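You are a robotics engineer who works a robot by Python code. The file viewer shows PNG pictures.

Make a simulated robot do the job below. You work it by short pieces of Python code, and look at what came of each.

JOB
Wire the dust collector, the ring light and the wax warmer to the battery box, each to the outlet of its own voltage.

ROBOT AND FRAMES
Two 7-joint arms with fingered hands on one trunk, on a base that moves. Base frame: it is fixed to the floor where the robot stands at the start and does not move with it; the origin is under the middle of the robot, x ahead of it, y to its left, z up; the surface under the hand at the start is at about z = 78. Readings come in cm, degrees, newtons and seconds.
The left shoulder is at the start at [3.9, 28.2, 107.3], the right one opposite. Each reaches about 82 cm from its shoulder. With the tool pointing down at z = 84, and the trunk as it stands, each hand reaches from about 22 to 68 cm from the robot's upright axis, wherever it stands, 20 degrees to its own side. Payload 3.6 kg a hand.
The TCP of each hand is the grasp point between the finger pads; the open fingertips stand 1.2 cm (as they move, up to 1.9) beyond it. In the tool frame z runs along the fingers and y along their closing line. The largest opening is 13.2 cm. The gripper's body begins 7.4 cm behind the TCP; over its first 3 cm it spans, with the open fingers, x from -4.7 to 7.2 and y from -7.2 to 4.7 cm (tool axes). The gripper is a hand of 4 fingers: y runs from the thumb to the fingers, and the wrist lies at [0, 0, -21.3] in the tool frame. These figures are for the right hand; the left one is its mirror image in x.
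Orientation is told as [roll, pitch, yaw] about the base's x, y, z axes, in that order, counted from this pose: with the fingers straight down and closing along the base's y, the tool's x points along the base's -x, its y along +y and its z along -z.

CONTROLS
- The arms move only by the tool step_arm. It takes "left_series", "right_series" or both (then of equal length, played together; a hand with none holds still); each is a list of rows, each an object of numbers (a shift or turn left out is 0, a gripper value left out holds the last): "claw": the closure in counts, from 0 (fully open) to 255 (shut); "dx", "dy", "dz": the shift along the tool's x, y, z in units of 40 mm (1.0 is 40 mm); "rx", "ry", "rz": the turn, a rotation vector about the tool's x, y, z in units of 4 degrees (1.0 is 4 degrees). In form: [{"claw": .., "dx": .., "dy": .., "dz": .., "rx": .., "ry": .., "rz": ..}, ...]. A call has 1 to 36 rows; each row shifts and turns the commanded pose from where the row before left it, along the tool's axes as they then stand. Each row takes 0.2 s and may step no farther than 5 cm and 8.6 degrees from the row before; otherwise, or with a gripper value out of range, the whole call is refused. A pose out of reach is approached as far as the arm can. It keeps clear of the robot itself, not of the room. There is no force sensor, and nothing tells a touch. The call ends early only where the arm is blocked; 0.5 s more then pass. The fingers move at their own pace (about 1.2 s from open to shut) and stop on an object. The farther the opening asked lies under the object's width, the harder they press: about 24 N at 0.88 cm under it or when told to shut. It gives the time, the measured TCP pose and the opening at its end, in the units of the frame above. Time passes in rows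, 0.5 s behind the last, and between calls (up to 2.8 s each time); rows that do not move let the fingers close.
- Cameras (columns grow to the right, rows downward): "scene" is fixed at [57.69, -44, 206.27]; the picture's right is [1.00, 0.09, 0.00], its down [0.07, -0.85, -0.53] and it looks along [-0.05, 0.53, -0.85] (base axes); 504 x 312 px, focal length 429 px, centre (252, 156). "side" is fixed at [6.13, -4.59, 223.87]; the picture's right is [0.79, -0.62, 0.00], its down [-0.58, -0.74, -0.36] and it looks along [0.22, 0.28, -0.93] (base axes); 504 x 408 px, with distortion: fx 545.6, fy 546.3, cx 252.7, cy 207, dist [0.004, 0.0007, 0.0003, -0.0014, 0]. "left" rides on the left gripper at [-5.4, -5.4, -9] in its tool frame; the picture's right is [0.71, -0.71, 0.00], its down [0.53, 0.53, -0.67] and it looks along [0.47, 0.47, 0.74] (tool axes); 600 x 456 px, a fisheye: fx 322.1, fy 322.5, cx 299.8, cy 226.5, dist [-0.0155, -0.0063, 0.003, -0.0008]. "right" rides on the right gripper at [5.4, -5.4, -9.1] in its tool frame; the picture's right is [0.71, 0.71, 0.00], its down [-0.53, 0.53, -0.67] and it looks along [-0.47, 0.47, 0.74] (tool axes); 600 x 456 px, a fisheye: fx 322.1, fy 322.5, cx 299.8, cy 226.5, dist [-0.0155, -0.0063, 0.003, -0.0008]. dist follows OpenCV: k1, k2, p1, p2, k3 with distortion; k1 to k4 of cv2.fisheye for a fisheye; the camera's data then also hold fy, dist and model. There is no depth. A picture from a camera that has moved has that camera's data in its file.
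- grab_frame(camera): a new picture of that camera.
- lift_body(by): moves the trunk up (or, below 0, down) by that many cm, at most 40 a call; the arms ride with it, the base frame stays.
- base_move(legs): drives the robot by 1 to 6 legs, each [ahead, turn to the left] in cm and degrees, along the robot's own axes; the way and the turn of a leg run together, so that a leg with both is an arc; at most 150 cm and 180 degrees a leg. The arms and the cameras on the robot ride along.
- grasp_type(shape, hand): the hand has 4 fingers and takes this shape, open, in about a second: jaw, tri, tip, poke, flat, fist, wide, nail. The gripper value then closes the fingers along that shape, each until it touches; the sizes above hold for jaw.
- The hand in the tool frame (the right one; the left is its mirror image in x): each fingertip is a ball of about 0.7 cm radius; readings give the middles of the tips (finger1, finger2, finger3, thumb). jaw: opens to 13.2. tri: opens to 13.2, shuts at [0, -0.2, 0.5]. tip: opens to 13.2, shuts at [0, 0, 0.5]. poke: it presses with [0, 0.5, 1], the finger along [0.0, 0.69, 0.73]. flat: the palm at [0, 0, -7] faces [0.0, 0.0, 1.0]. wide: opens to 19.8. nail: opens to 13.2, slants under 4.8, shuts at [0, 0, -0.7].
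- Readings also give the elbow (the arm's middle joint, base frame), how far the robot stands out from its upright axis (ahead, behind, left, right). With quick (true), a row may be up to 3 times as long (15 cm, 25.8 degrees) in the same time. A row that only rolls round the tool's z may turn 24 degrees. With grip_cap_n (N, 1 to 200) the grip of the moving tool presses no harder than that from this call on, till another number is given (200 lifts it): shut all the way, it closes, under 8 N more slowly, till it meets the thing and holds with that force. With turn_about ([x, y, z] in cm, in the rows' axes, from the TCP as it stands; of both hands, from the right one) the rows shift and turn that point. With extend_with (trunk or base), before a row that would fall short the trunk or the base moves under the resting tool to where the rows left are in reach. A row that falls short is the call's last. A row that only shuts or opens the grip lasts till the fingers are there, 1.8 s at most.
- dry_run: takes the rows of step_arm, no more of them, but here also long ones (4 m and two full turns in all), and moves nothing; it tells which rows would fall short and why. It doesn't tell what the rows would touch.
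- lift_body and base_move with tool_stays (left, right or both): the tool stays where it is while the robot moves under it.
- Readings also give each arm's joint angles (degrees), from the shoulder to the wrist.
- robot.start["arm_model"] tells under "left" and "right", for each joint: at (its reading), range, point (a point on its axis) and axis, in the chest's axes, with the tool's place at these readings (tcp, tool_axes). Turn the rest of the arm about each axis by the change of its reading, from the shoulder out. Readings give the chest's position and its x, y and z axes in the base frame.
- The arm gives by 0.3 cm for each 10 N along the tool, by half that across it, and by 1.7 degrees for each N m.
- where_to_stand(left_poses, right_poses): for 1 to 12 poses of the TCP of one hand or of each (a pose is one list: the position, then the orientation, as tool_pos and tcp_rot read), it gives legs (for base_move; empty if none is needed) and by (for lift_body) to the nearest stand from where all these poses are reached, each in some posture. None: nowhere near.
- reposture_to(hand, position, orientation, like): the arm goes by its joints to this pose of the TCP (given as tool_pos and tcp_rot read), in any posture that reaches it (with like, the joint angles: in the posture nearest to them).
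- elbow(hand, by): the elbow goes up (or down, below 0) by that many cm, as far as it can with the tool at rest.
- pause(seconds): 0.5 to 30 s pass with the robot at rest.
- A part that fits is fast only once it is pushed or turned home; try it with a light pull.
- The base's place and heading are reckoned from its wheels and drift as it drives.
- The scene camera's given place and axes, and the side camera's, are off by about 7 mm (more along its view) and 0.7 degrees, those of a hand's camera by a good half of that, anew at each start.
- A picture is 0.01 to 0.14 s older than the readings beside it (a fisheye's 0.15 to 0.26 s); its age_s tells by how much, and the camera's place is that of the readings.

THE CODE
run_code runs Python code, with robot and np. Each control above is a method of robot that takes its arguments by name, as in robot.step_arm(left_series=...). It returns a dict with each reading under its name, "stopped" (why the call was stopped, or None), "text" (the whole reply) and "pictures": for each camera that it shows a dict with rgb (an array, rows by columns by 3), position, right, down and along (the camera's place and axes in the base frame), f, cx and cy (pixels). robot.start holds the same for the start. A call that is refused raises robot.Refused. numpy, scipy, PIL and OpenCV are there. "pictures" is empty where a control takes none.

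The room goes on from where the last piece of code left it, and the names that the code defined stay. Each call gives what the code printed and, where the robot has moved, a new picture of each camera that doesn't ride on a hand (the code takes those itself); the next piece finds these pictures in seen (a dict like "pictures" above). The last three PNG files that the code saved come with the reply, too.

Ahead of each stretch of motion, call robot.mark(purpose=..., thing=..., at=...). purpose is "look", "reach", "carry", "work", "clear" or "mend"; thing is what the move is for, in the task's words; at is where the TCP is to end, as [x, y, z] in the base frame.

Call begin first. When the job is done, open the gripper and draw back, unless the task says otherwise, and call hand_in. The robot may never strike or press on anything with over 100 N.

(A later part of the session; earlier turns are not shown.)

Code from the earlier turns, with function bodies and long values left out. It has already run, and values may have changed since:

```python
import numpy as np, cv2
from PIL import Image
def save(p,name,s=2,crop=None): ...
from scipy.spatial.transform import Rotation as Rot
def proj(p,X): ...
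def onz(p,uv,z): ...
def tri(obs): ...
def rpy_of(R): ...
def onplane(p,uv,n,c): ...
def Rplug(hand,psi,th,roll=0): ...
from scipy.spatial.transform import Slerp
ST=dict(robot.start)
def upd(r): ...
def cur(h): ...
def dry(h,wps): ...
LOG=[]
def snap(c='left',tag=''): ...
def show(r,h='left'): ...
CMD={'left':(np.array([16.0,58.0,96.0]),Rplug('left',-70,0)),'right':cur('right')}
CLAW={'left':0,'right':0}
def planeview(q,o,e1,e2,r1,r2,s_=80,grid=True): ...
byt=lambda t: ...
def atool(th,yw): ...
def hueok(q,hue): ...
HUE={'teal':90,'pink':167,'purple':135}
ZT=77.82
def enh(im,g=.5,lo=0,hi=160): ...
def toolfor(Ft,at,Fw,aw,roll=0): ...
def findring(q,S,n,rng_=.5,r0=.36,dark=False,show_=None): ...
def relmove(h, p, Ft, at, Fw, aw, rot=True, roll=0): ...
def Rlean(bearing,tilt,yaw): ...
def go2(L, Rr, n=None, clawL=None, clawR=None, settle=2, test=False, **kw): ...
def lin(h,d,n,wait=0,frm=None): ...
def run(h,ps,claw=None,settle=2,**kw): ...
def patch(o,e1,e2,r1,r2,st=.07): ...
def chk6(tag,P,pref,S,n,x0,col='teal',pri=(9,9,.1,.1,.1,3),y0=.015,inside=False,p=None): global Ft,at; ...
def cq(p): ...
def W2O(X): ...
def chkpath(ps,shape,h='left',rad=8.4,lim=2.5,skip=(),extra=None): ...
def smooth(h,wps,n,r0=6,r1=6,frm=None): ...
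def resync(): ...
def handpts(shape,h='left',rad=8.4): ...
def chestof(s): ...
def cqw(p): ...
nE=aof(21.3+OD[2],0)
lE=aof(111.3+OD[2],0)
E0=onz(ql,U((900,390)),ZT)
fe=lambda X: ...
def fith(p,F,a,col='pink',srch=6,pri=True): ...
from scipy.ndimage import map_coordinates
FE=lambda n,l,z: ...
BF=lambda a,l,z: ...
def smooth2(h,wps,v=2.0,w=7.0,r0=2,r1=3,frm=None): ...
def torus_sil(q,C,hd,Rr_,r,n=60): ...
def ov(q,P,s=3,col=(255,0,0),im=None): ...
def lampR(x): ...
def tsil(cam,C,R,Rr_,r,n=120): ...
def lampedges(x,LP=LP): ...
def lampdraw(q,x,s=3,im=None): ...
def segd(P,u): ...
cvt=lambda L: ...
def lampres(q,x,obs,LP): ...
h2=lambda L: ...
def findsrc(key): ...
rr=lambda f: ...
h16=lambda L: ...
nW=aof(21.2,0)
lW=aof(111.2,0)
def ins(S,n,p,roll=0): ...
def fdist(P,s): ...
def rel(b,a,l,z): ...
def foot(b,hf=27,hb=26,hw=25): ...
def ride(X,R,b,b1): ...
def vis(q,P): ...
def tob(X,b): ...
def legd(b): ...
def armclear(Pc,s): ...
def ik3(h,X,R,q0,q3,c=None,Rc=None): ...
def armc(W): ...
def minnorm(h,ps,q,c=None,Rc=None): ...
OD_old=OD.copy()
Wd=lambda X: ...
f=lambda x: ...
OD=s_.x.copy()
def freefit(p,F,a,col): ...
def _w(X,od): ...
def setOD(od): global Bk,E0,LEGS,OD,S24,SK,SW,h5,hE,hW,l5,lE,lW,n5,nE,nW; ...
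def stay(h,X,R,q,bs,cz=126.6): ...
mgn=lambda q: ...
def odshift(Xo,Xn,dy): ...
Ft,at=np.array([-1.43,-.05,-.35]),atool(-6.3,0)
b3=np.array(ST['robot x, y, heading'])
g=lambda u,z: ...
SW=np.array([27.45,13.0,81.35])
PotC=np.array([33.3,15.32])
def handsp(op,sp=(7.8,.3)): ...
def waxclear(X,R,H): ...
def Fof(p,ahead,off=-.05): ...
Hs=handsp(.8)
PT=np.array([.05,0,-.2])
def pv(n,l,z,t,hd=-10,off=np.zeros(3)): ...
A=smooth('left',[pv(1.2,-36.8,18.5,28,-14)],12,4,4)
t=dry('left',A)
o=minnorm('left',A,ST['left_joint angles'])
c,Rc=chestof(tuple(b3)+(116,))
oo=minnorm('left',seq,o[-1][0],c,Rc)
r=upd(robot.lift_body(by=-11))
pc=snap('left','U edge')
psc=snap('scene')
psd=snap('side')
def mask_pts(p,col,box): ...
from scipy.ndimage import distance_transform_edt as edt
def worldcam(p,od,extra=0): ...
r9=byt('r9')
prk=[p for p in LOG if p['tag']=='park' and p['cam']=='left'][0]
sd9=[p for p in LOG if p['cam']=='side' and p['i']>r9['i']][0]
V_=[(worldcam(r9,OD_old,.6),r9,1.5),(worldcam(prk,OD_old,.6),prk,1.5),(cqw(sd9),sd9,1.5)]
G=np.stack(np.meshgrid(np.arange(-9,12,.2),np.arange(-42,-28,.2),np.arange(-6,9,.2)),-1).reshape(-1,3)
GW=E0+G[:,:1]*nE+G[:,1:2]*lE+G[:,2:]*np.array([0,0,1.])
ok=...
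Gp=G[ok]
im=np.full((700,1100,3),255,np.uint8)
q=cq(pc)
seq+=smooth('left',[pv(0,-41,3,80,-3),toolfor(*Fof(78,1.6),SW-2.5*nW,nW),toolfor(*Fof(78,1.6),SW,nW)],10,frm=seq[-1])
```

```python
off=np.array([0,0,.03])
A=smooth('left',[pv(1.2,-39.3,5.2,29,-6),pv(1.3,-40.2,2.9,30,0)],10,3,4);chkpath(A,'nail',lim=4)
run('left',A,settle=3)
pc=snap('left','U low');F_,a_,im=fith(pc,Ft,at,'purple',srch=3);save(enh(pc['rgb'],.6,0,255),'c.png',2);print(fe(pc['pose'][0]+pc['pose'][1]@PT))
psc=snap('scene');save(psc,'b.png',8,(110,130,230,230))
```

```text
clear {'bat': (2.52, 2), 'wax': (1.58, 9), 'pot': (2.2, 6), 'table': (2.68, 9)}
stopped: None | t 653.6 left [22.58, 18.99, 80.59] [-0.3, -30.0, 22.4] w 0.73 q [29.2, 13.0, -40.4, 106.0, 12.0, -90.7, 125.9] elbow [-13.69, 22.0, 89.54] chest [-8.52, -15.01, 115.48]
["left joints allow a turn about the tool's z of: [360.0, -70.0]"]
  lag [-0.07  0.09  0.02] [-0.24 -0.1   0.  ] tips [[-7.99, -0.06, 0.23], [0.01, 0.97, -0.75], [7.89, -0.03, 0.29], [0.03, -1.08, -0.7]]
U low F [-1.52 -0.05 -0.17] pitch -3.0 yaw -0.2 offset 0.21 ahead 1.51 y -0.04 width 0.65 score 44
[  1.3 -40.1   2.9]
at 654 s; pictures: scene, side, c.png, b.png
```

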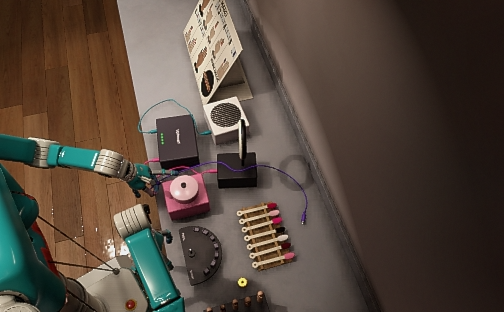

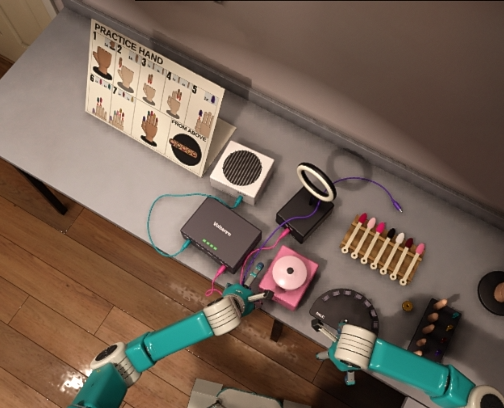

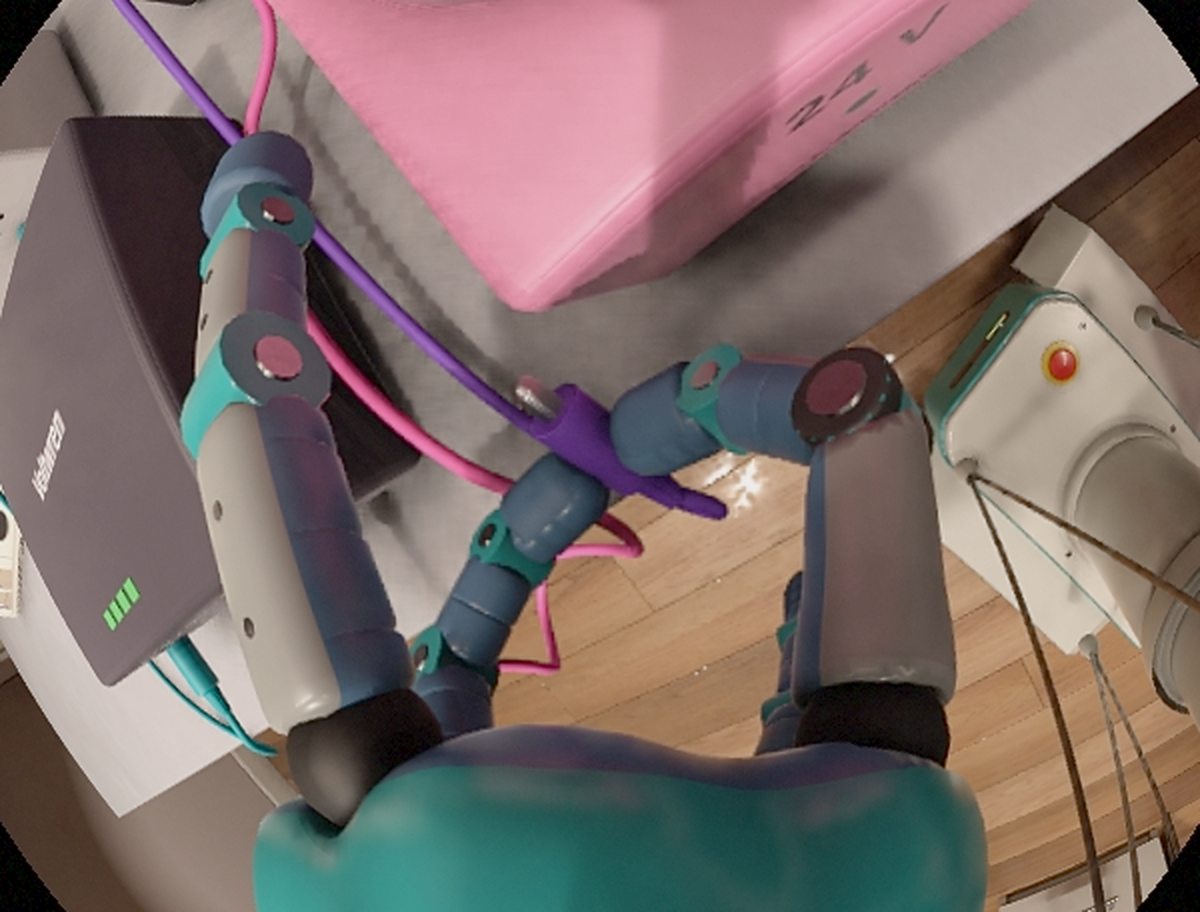

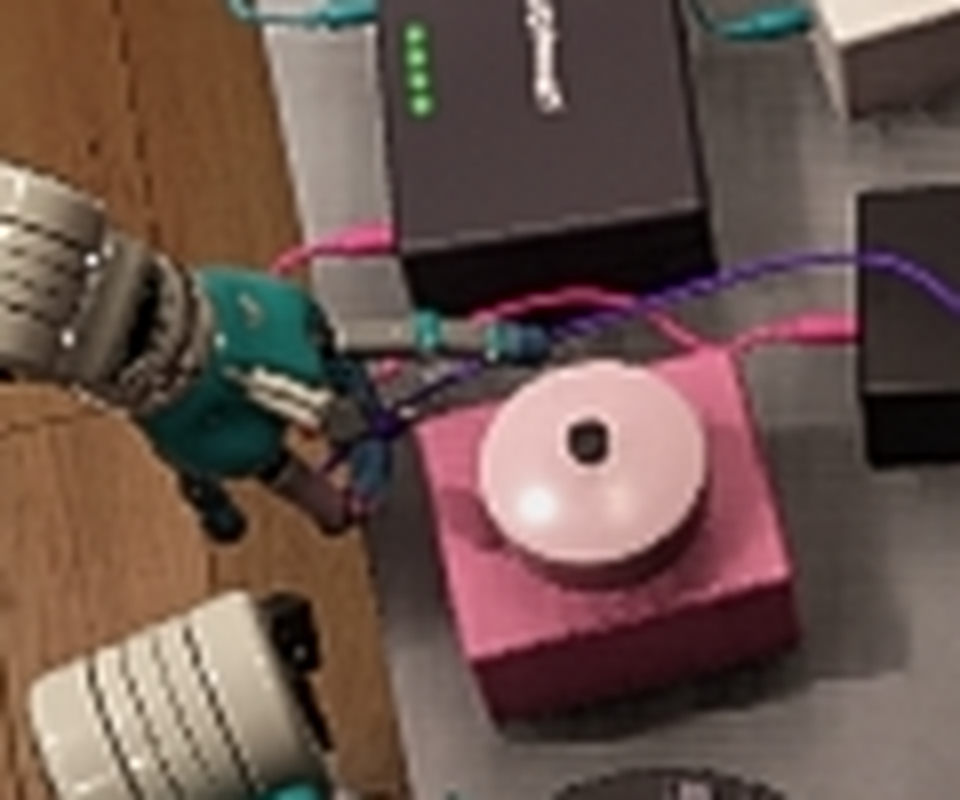

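```python
Ft,at=F_,a_;off=np.array([-.07,.09,.02])
ps=[pv(n_,-40.25,z,t,0,off) for n_,z,t in((1.45,2.4,30),(1.65,1.85,30),(1.85,1.35,31),(2.0,1.0,33),(2.05,.85,37),(2.05,.8,42),(2.05,.8,47),(2.05,.8,51),(2.05,.8,54),(2.05,.8,55))]
chkpath(ps,'nail',lim=3)
robot.mark(purpose='work',thing='purple plug (slanted in the pinch against the table edge)',at=[float(v) for v in ps[-1][0]])
run('left',ps,settle=3)
pc=snap('left','U piv1');a_=atool(45,0);F_,a_,im=fith(pc,np.array([0,0,-.15])+1.5*a_,a_,'purple',srch=8);Image.fromarray(im).save('a.png');save(enh(pc['rgb'],.6,0,255),'c.png',2);print(fe(pc['pose'][0]+pc['pose'][1]@PT))
```

```text
clear {'wax': (1.04, 4), 'pot': (2.04, 2), 'table': (0.42, 9), 'bat': (2.97, 3)}
stopped: None | t 656.3 left [23.48, 18.99, 78.65] [-0.1, -55.1, 22.1] w 0.74 q [16.9, 16.4, -47.1, 107.5, -13.2, -61.5, 134.3] elbow [-20.36, 19.63, 86.8] chest [-8.48, -14.98, 115.41]
["left joints allow a turn about the tool's z of: [360.0, -70.0]"]
  lag [ 0.   -0.08  0.12] [-0.02 -0.11 -0.23] tips [[-7.99, -0.06, 0.23], [0.01, 0.97, -0.75], [7.89, -0.03, 0.29], [0.04, -1.11, -0.75]]
U piv1 F [-0.93 -0.08  0.99] pitch 45.8 yaw -0.2 offset 0.23 ahead 1.58 y -0.07 width 0.68 score 46
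[  2.  -40.5   1. ]
at 656 s; pictures: scene, side, a.png, c.png
```

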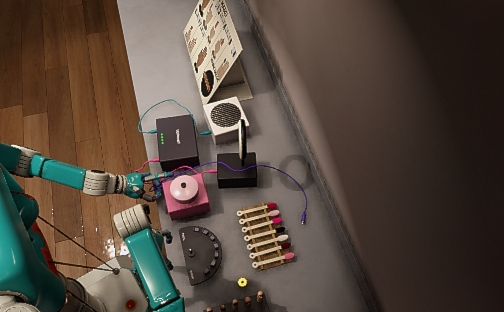

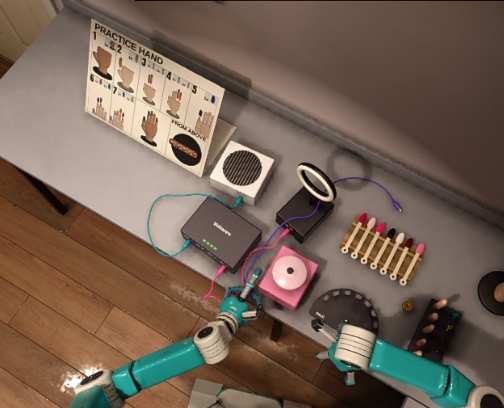

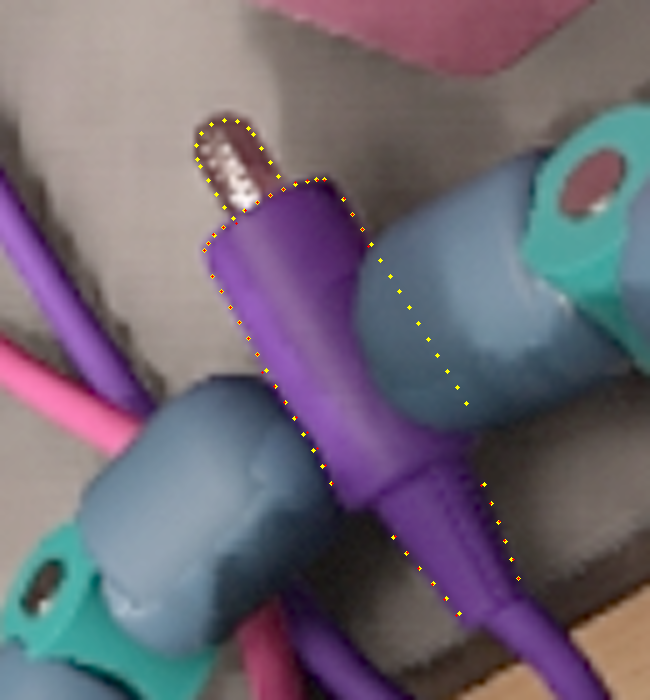

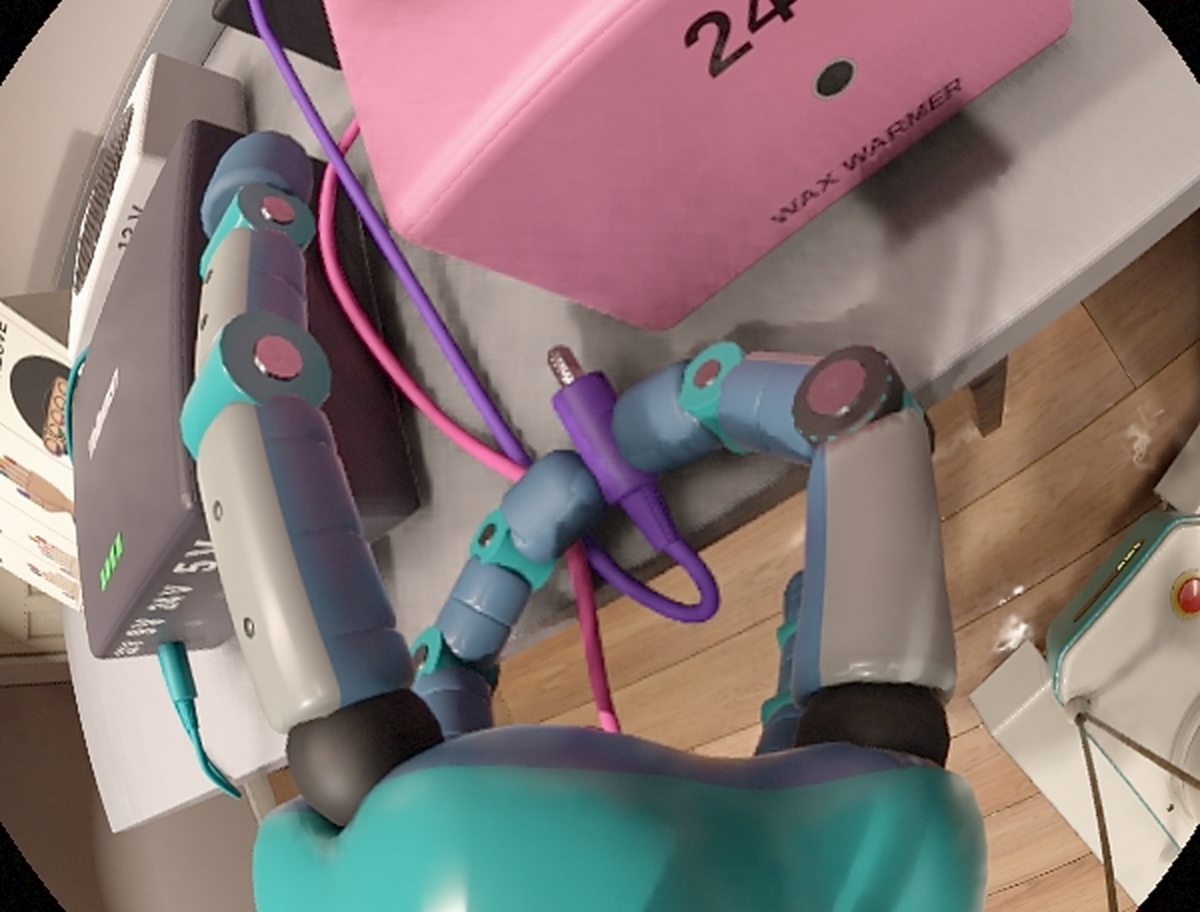

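```python
Ft,at=F_,a_
ps=[pv(2.1,-40.3,.8,t,0,off) for t in(57,61,66,71,76,80,83,85,86)]
t=dry('left',ps);print(t[:200]);chkpath(ps,'nail',lim=3)
for q_,W in minnorm('left',ps,ST['left_joint angles'])[2::3]: print(q_.round(0),'elbow',tob(W[3],b3),W[3][2].round(0),'wrist',tob(W[5],b3),W[5][2].round(0))
assert t.startswith('every')
run('left',ps,settle=3)
pc=snap('left','U piv2');a_=atool(76,0);F_,a_,im=fith(pc,np.array([0,0,-.15])+1.6*a_,a_,'purple',srch=8);Image.fromarray(im).save('a.png');save(enh(pc['rgb'],.7,0,255),'c.png',2);print(fe(pc['pose'][0]+pc['pose'][1]@PT))
```

```text
every row is in reach
left fingertips at the last pose, as now bent (base frame): [[24.3, 19.4, 86.5], [22.5, 19.7, 78.6], [23.3, 19.0, 70.6], [23.3, 17.8, 78.6]]
clear {'wax': (1.39, 0), 'pot': (2.71, 0), 'table': (0.15, 8)}
[ 11.  16. -47. 104. -29. -48. 142.] elbow [10.3 34.3] 86.0 wrist [28.4 11.8] 87.0
[  3.  10. -42.  97. -58. -29. 158.] elbow [ 5.7 31.8] 85.0 wrist [27.  12.3] 82.0
[ -0.   6. -38.  93. -82. -21. 176.] elbow [ 3.9 29.7] 84.0 wrist [26.7 12.3] 80.0
stopped: None | t 658.8 left [23.66, 18.98, 78.98] [3.7, -85.9, 18.3] w 0.75 q [-4.6, -0.4, -30.9, 93.4, -81.7, -12.6, 168.8] elbow [-24.5, 6.36, 84.53] chest [-8.52, -15.02, 115.41]
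["left joints allow a turn about the tool's z of: [360.0, 0.0]"]
  lag [ 0.11 -0.07  0.34] [ 0.21  0.18 -0.26] tips [[-7.99, -0.06, 0.23], [0.01, 0.97, -0.75], [7.89, -0.03, 0.29], [0.04, -1.11, -0.75]]
U piv2 F [-0.   -0.06  1.5 ] pitch 80.8 yaw 0.1 offset 0.29 ahead 1.78 y -0.06 width 0.68 score 39
[  2.1 -40.6   1.1]
at 660 s; pictures: scene, side, a.png, c.png
```

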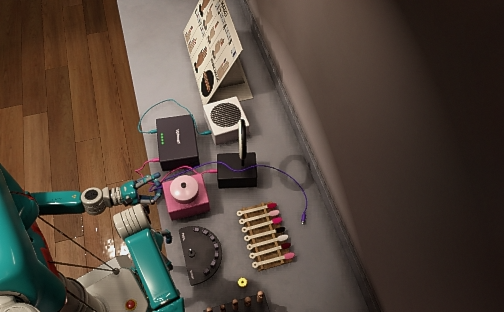

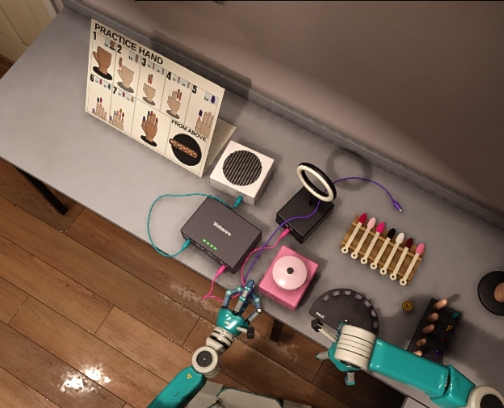

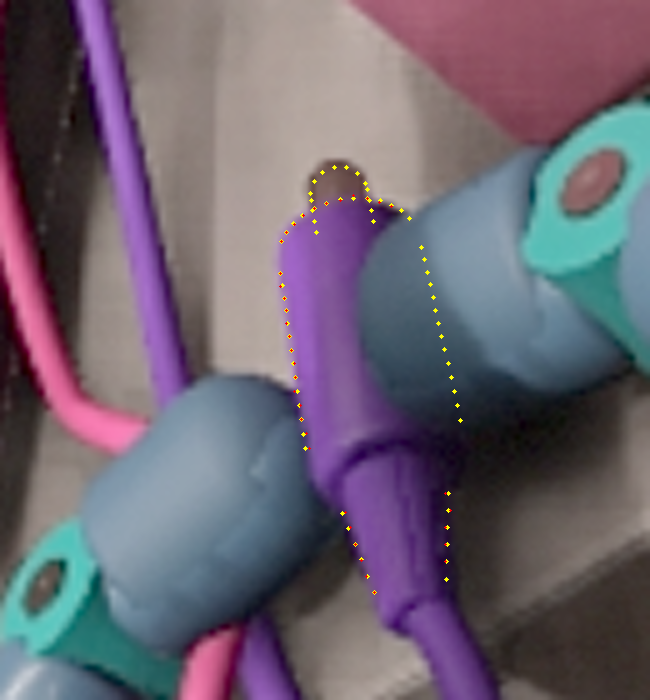

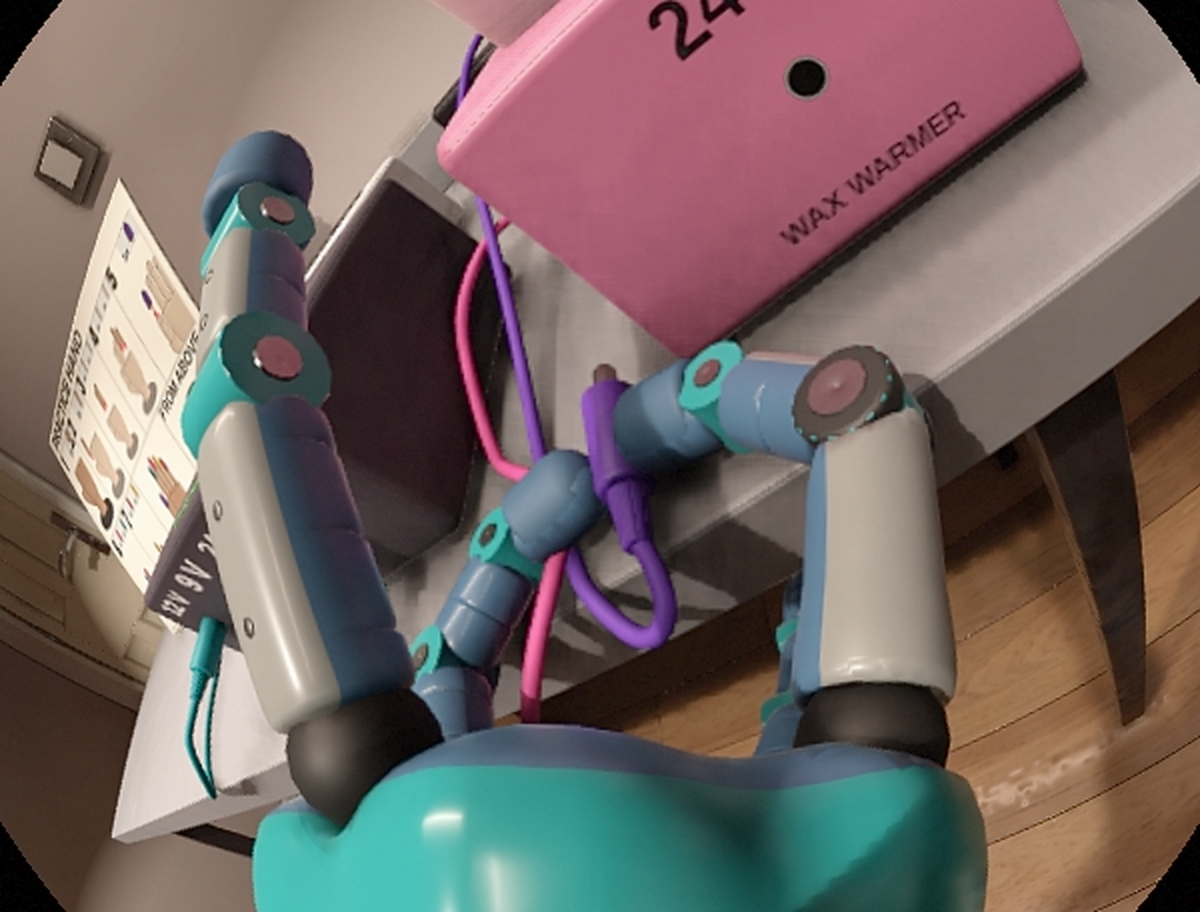

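```python
Ft,at=F_,a_
obs=[]
for tg in('U piv1','U piv2'):
    p=byt(tg);q=cq(p);u,rr,im=findring(q,SW,nW,.7,r0=.3,dark=True);obs.append((q,u));print(tg,u,rr,onz(q,u,81.35),onplane(q,u,SW,nW) if False else '')
print('tri',tri(obs))
q=cq(pc);print('bottom corners',[onz(q,np.array(u)/2,ZT+.05).round(2) for u in((690,362),(1086,78))])
save(planeview(q,SW,-lW,np.array([0,0,-1.]),(-6.5,6.5),(-4.5,4.5),80),'a.png',1)
X1,R1=toolfor(Ft,at,SW-2.0*nW,nW);p0,R0=CMD['left']
ps=smooth('left',[(p0-.8*nE+[0,0,1.6],R0),(FE(-.8,-44,3.9),R1),(X1,R1)],16,4,5)
print(dry('left',ps+[(X1+3*nW,R1)]));print([waxclear(X,R,Hs) for X,R in ps[::2]])
for q_,W in minnorm('left',ps+[(X1+3*nW,R1)],ST['left_joint angles'])[3::4]: print(q_.round(0),'elbow',tob(W[3],b3),W[3][2].round(0),'wrist',tob(W[5],b3),W[5][2].round(0))
```

```text
U piv1 [417.06  38.89] 0.325473236395338 [27.4  12.72 81.35] 
U piv2 [402.96  38.61] 0.316512632008362 [27.79 12.81 81.35] 
tri (array([27.23, 12.69, 81.57]), [[0.4, -0.3], [-0.3, 0.3]])
bottom corners [array([26.19, 18.14, 77.87]), array([29.81,  7.96, 77.87])]
every row is in reach
left fingertips at the last pose, as now bent (base frame): [[28.3, 13.5, 89.1], [25.9, 13.6, 81.4], [26.0, 12.5, 73.4], [26.7, 11.6, 81.4]]
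[(np.float64(4.63), np.float64(1.55), np.float64(0.26)), (np.float64(4.99), np.float64(1.9), np.float64(1.07)), (np.float64(5.42), np.float64(2.66), np.float64(1.2)), (np.float64(5.37), np.float64(3.7), np.float64(0.95)), (np.float64(5.03), np.float64(4.43), np.float64(1.34)), (np.float64(4.41), np.float64(4.36), np.float64(1.32)), (np.float64(3.7), np.float64(3.85), np.float64(1.01)), (np.float64(3.34), np.float64(3.53), np.float64(0.86))]
[ -5.   1. -32.  97. -73. -15. 162.] elbow [ 1.2 27.4] 84.0 wrist [26.  12.6] 82.0
[ -5.   6. -41. 105. -58. -27. 148.] elbow [ 1.3 29.4] 84.0 wrist [23.5 10.9] 85.0
[ -5.   2. -44. 103. -59. -30. 147.] elbow [ 1.2 27.2] 84.0 wrist [22.7  7.7] 85.0
[ -4.  -1. -44. 101. -61. -30. 147.] elbow [ 1.6 25.9] 84.0 wrist [22.9  6.3] 85.0
at 663 s; pictures: scene, side, a.png
```

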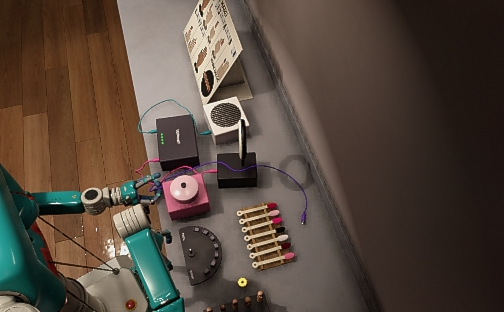

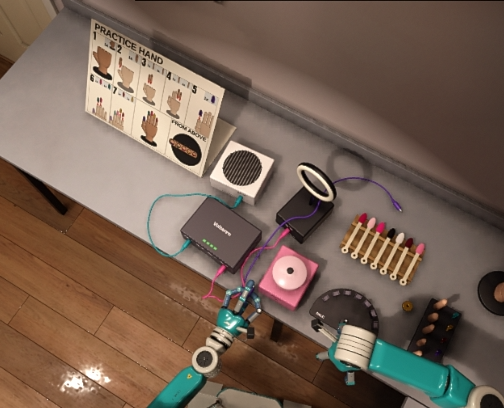

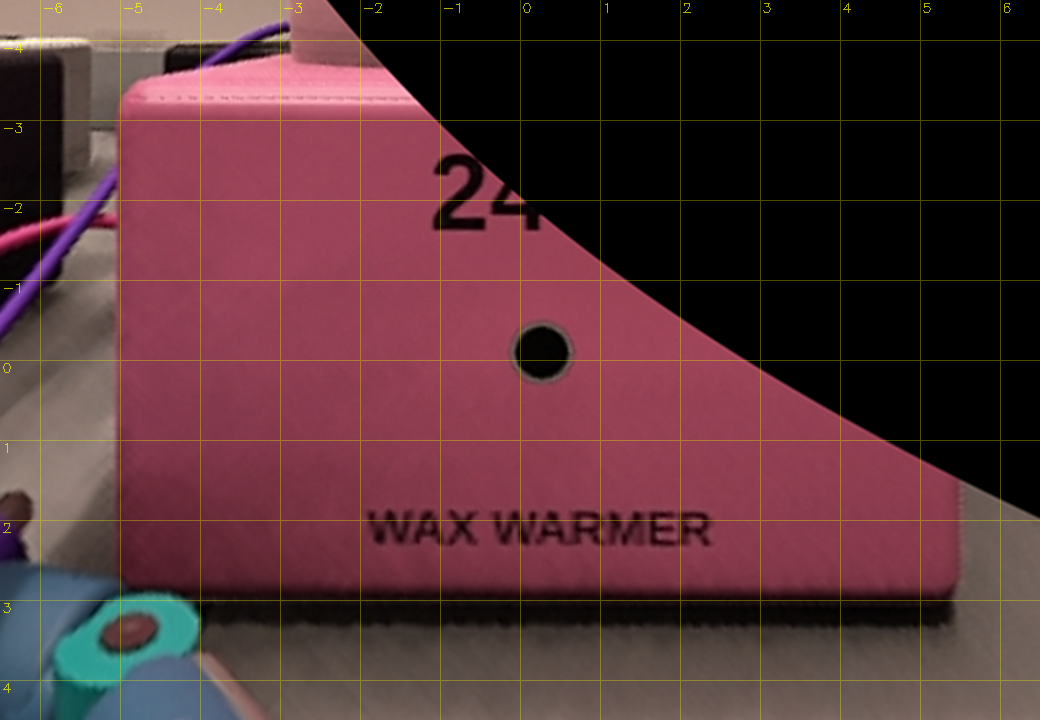

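```python
SW=np.array([27.48,12.73,81.42]);X1,R1=toolfor(Ft,at,SW-2.2*nW,nW)
ps=[(p0+[0,0,.3],R0)]*2+smooth('left',[(p0-.8*nE+[0,0,1.9],R0),(FE(-.8,-44,3.9),R1),(X1,R1)],17,4,5,frm=(p0+[0,0,.3],R0))
robot.mark(purpose='carry',thing='purple plug to the wax warmer',at=[float(v) for v in X1])
run('left',ps,claw=[255]*len(ps),settle=3,grip_cap_n=16)
pc=snap('left','W pre');F_,a_,im=fith(pc,Ft,at,'purple',srch=8);Image.fromarray(im).save('a.png');save(enh(pc['rgb'],.7,0,255),'c.png',2)
```

```text
stopped: None | t 668.4 left [24.05, 11.38, 81.6] [-0.7, -80.9, 23.0] w 0.67 q [-6.4, -2.3, -43.3, 101.1, -62.5, -28.0, 146.2] elbow [-24.39, 4.18, 84.33] chest [-8.51, -14.98, 115.57]
["left joints allow a turn about the tool's z of: [360.0, -20.0]"]
  lag [ 0.01 -0.02 -0.06] [-0.05 -0.18  0.36] tips [[-7.53, -0.03, 0.44], [0.0, 0.92, -0.67], [7.59, 0.02, 0.39], [0.04, -1.11, -0.75]]
W pre F [-0.11 -0.09  1.4 ] pitch 76.2 yaw -0.1 offset 0.30 ahead 1.67 y -0.09 width 0.63 score 41
at 668 s; pictures: scene, side, a.png, c.png
```

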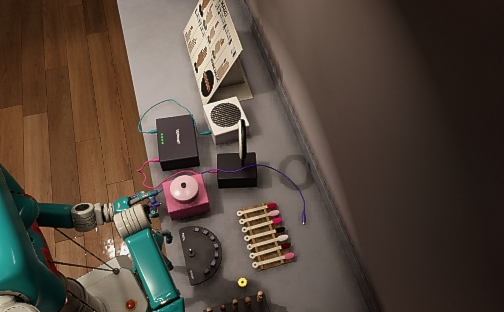

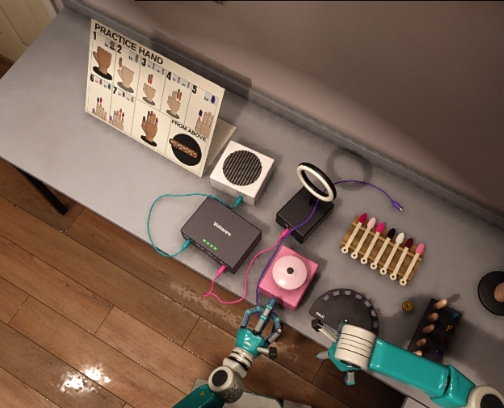

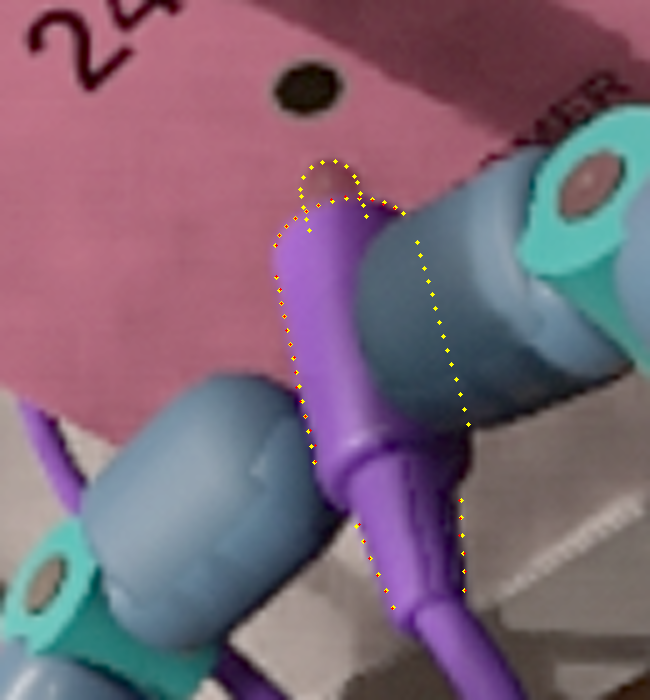

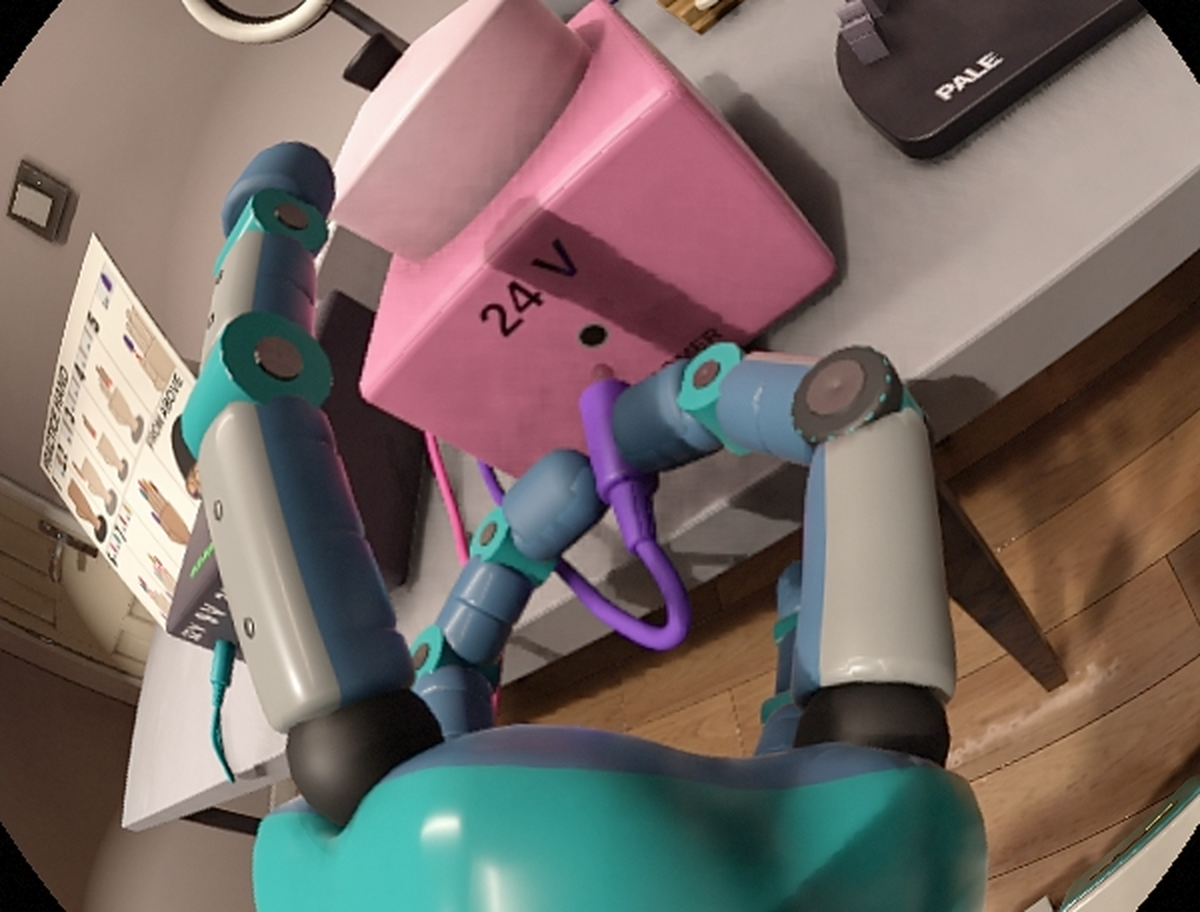

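```python
Ft,at=F_,a_
q=cq(pc);u,rr,im=findring(q,SW,nW,.7,r0=.3,dark=True);obs.append((q,u));print(u,rr,onz(q,u,81.42),'tri',tri(obs),tri(obs[1:]))
print('knob',tri([(cq(byt('U st2')),(582/2,113/2)),(cqw(psd),(289.5,270.8))]))
pR,RR0=CMD['right'];print(rpy_of(RR0),ST['right_joint angles'])
lid=np.r_[PotC+2.3*nW[:2],88.9]
for br,tl,yw in((90,25,-122),(80,30,-122),(70,30,-122),(80,30,-90)):
    Rl=Rlean(br,tl,yw);Xl=lid+[0,0,.85]-Rl@[0,0,.5]
    ps=smooth2('right',[(np.array([33,5,95.]),Slerp([0,1],Rot.from_matrix([RR0,Rl]))(.6).as_matrix()),(Xl+[0,0,1.5],Rl)],v=2.2,w=5)
    o=minnorm('right',ps+[(Xl-[0,0,2],Rl)],ST['right_joint angles']);print(br,tl,yw,len(ps),dry('right',ps+[(Xl-[0,0,2],Rl)])[:60],o[-1][0].round(0),o[-1][1][3].round(0))
    HR_=handpts('jaw','right',.6);WR=Xl+HR_[:,:3]@Rl.T;Xf,Rf=toolfor(Ft,at,SW,nW);WL=Xf+Hs[:,:3]@Rf.T
    print('   hands',(np.linalg.norm(WR[:,None]-WL[None],axis=2)-HR_[:,3:]-Hs[None,:,3]).min().round(1),'cam',Xl+Rl@[5.4,-5.4,-9.1])
```

```text
[296.1  167.42] 0.29478034146106735 [27.48 12.87 81.42] tri (array([27.28, 12.69, 81.55]), [[-0.0, -1.2], [-0.0, 0.2], [-0.0, 0.6]]) (array([27.33, 12.7 , 81.54]), [[-0.2, -0.1], [0.1, 0.1]])
knob (array([33.26, 15.37, 89.33]), [[0.4, -0.4], [-0.1, -0.1]])
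[   3.5    1.2 -121.9] [54.7, 46.9, -47.4, 128.8, 75.2, -111.0, 154.1]
90 25 -122 15 every row is in reach
right fingertips at the last pose, as  [ 60.  25. -50.  85.  57. -77. 131.] [ 37. -22. 103.]
   hands 4.9 cam [ 33.71  18.87 101.6 ]
80 30 -122 15 every row is in reach
right fingertips at the last pose, as  [ 58.  26. -51.  91.  49. -74. 135.] [ 37. -23. 102.]
   hands 4.4 cam [ 32.72  17.97 101.58]
70 30 -122 15 every row is in reach
right fingertips at the last pose, as  [ 59.  26. -55.  92.  45. -76. 139.] [ 37. -22. 103.]
   hands 4.1 cam [ 31.78  18.31 101.27]
80 30 -90 15 every row is in reach
right fingertips at the last pose, as  [ 60.  28. -56.  91.  52. -71. 106.] [ 38. -23. 104.]
   hands 3.8 cam [ 29.1   16.28 100.25]
at 668 s; pictures: scene, side
```

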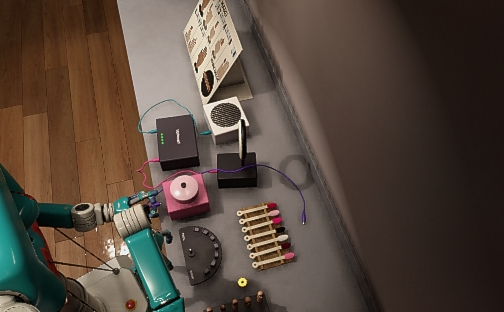

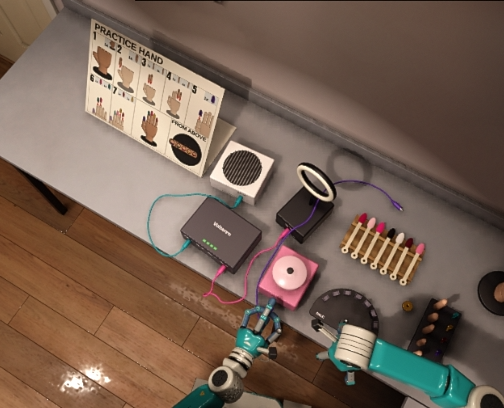

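```python
Rl=Rlean(90,22,-122);lid=np.r_[np.array([33.28,15.35])+2.35*nW[:2],88.5]
Xl=lid+[0,0,.9]-Rl@[0,0,.5]
ps=smooth('right',[(np.array([33,4,95.5]),Slerp([0,1],Rot.from_matrix([RR0,Rl]))(.6).as_matrix()),(Xl+[0,-1.2,3.4],Rl),(Xl+[0,0,.9],Rl)],20,4,7)
ps+=lin('right',[0,0,-.9],3,frm=ps[-1])
robot.mark(purpose='reach',thing='wax warmer (to steady it)',at=[float(v) for v in Xl])
run('right',ps,claw=np.interp(np.arange(len(ps))+1,[0,12],[CLAW['right'],255]),settle=3)
print(ST['left_tool_pos'],ST['left_grip_width'])
prw=snap('right','lid');save(prw,'a.png',1.5);pc=snap('left','W pre2');save(pc,'b.png',1.5)
```

```text
stopped: None | t 673.7 right [35.6, 16.0, 90.08] [-11.8, 18.4, -124.1] w 0.0 q [67.1, 27.1, -55.9, 83.2, 64.0, -77.2, 133.9] elbow [38.53, -20.38, 107.02] chest [-8.5, -14.99, 115.61]
["right joints allow a turn about the tool's z of: [70.0, -310.0]"]
  lag [ 0.14 -0.04  0.22] [-0.25 -0.15 -0.21] tips [[0.51, 0.02, 0.64], [0.07, 0.46, 0.51], [-0.52, 0.0, 0.6], [0.0, -0.49, 0.48]]
[24.05, 11.38, 81.59] 0.67
at 674 s; pictures: scene, side, a.png, b.png
```

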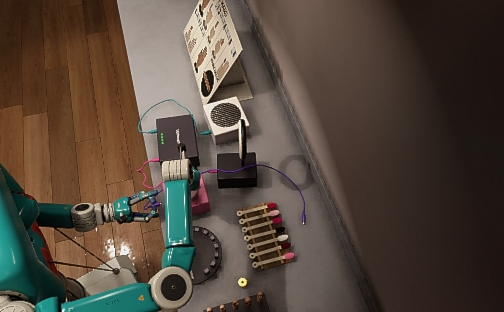

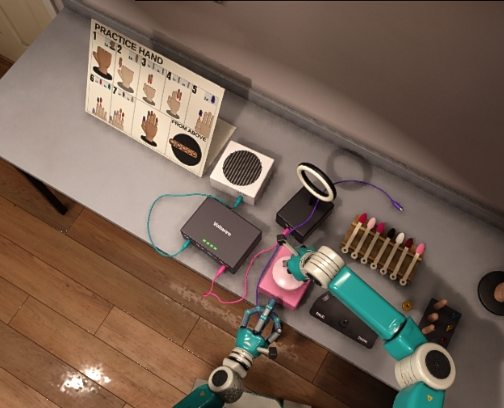

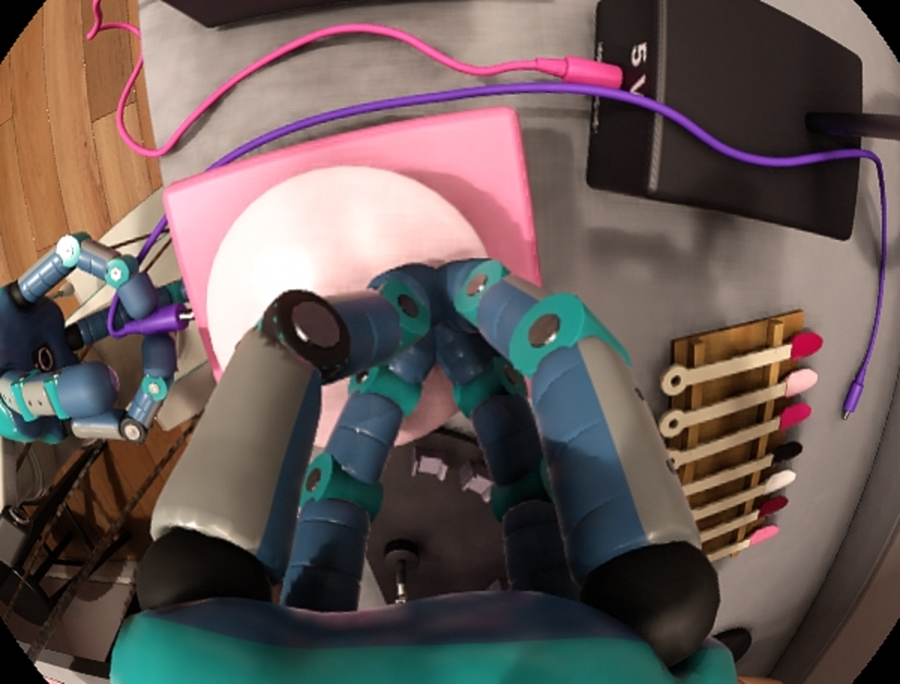

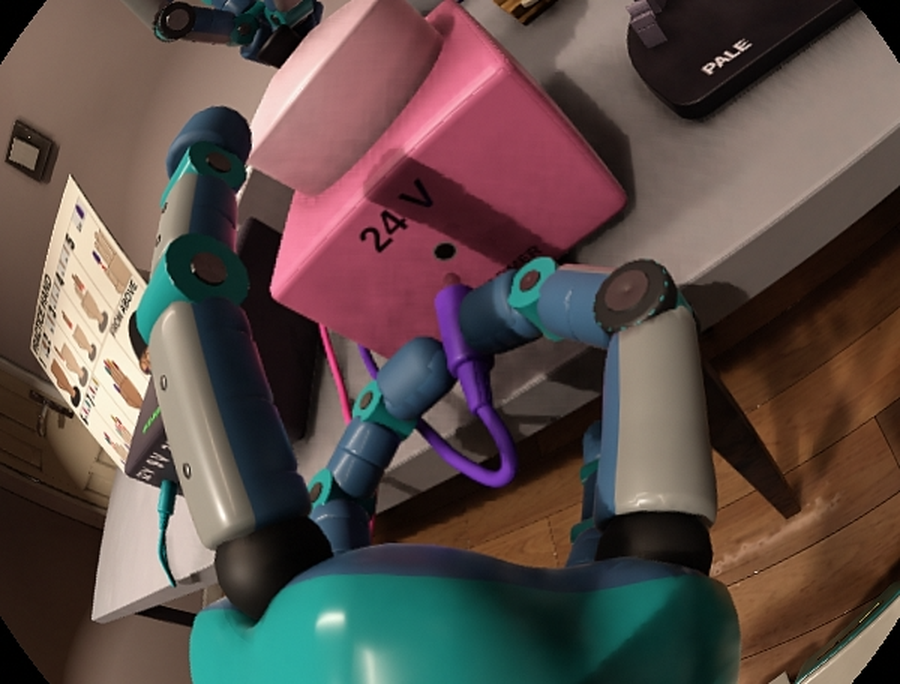

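```python
q=cq(pc);u,rr,im=findring(q,SW,nW,.7,r0=.3,dark=True);S_w=onz(q,u,81.49);print(S_w)
Ft,at,_=fith(pc,Ft,at,'purple',srch=3)
pref_w=pc;PW=[patch([0,0,0],[0,1,0],[0,0,1],(-1.9,1.9),(1.2,2.9)),patch([0,0,0],[0,1,0],[0,0,1],(4.4,5.2),(2.6,3.3))]
X,R=relmove('left',pc,Ft,at,S_w-1.3*nW,nW);print(waxclear(X+1.3*nW,R,Hs))
robot.mark(purpose='work',thing='purple plug into the wax warmer',at=[float(v) for v in X+1.3*nW])
go2(smooth('left',[(X,R)],6,2,3),lin('right',[0,0,-.6],4),settle=3)
pl=snap('left','w1');x6,S_,B_=chk6('w1',PW[:1],pref_w,S_w,nW,np.zeros(6),col='purple',p=pl,y0=-.07,pri=(.1,.3,.3,.1,.1,.1))
q=cq(pl);u,rr,im2=findring(q,S_w,nW,.4,r0=.3,dark=True);print(onz(q,u,81.49),rr)
save(pl,'a.png',6,(210,120,370,300));prw=snap('right','lid2');save(prw,'b.png',7,(40,110,180,290))
```

```text
[27.4  12.76 81.49]
W pre2 F [-0.11 -0.09  1.4 ] pitch 76.2 yaw -0.0 offset 0.30 ahead 1.68 y -0.09 width 0.63 score 41
(np.float64(0.79), np.float64(1.32), np.float64(-0.04))
stopped: None | t 676.2 left [24.96, 11.94, 81.65] [-0.6, -76.1, 22.2] w 0.67 q [-1.7, -0.7, -44.2, 102.5, -49.2, -35.2, 137.3] elbow [-23.3, 6.31, 84.26] chest [-8.43, -15.05, 115.58]
["left joints allow a turn about the tool's z of: [360.0, -30.0]", "right joints allow a turn about the tool's z of: [70.0, -310.0]"]
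  lag [-0.02  0.02 -0.08] [-0.15 -0.14 -0.08] tips [[-7.53, -0.03, 0.44], [0.0, 0.92, -0.67], [7.59, 0.02, 0.39], [0.04, -1.11, -0.75]]
stopped: None | t 676.2 right [35.45, 16.01, 90.07] [-12.1, 18.9, -124.2] w 0.0 q [66.8, 27.3, -55.8, 83.4, 63.7, -76.8, 133.8] elbow [38.7, -20.47, 106.55] chest [-8.43, -15.05, 115.58]
["left joints allow a turn about the tool's z of: [360.0, -30.0]", "right joints allow a turn about the tool's z of: [70.0, -310.0]"]
  lag [-0.01 -0.03  0.81] [ 0.32 -0.2  -0.22] tips [[0.51, 0.02, 0.64], [0.07, 0.46, 0.51], [-0.52, 0.0, 0.6], [0.0, -0.49, 0.48]]
w1 box [ 0.24  0.06 -0.12 -0.03] [0.39] | F [-1.37 -0.02  0.08] axis at face [-0.03  0.09] yaw,el [-0.36  0.22] | tcp [-2.79  0.06  0.34] cmd [-2.81  0.07  0.36] | Ft [-0.09 -0.07  1.43] pitch 76.0
[27.54 12.76 81.49] 0.2776878498348493
at 676 s; pictures: scene, side, a.png, b.png
```

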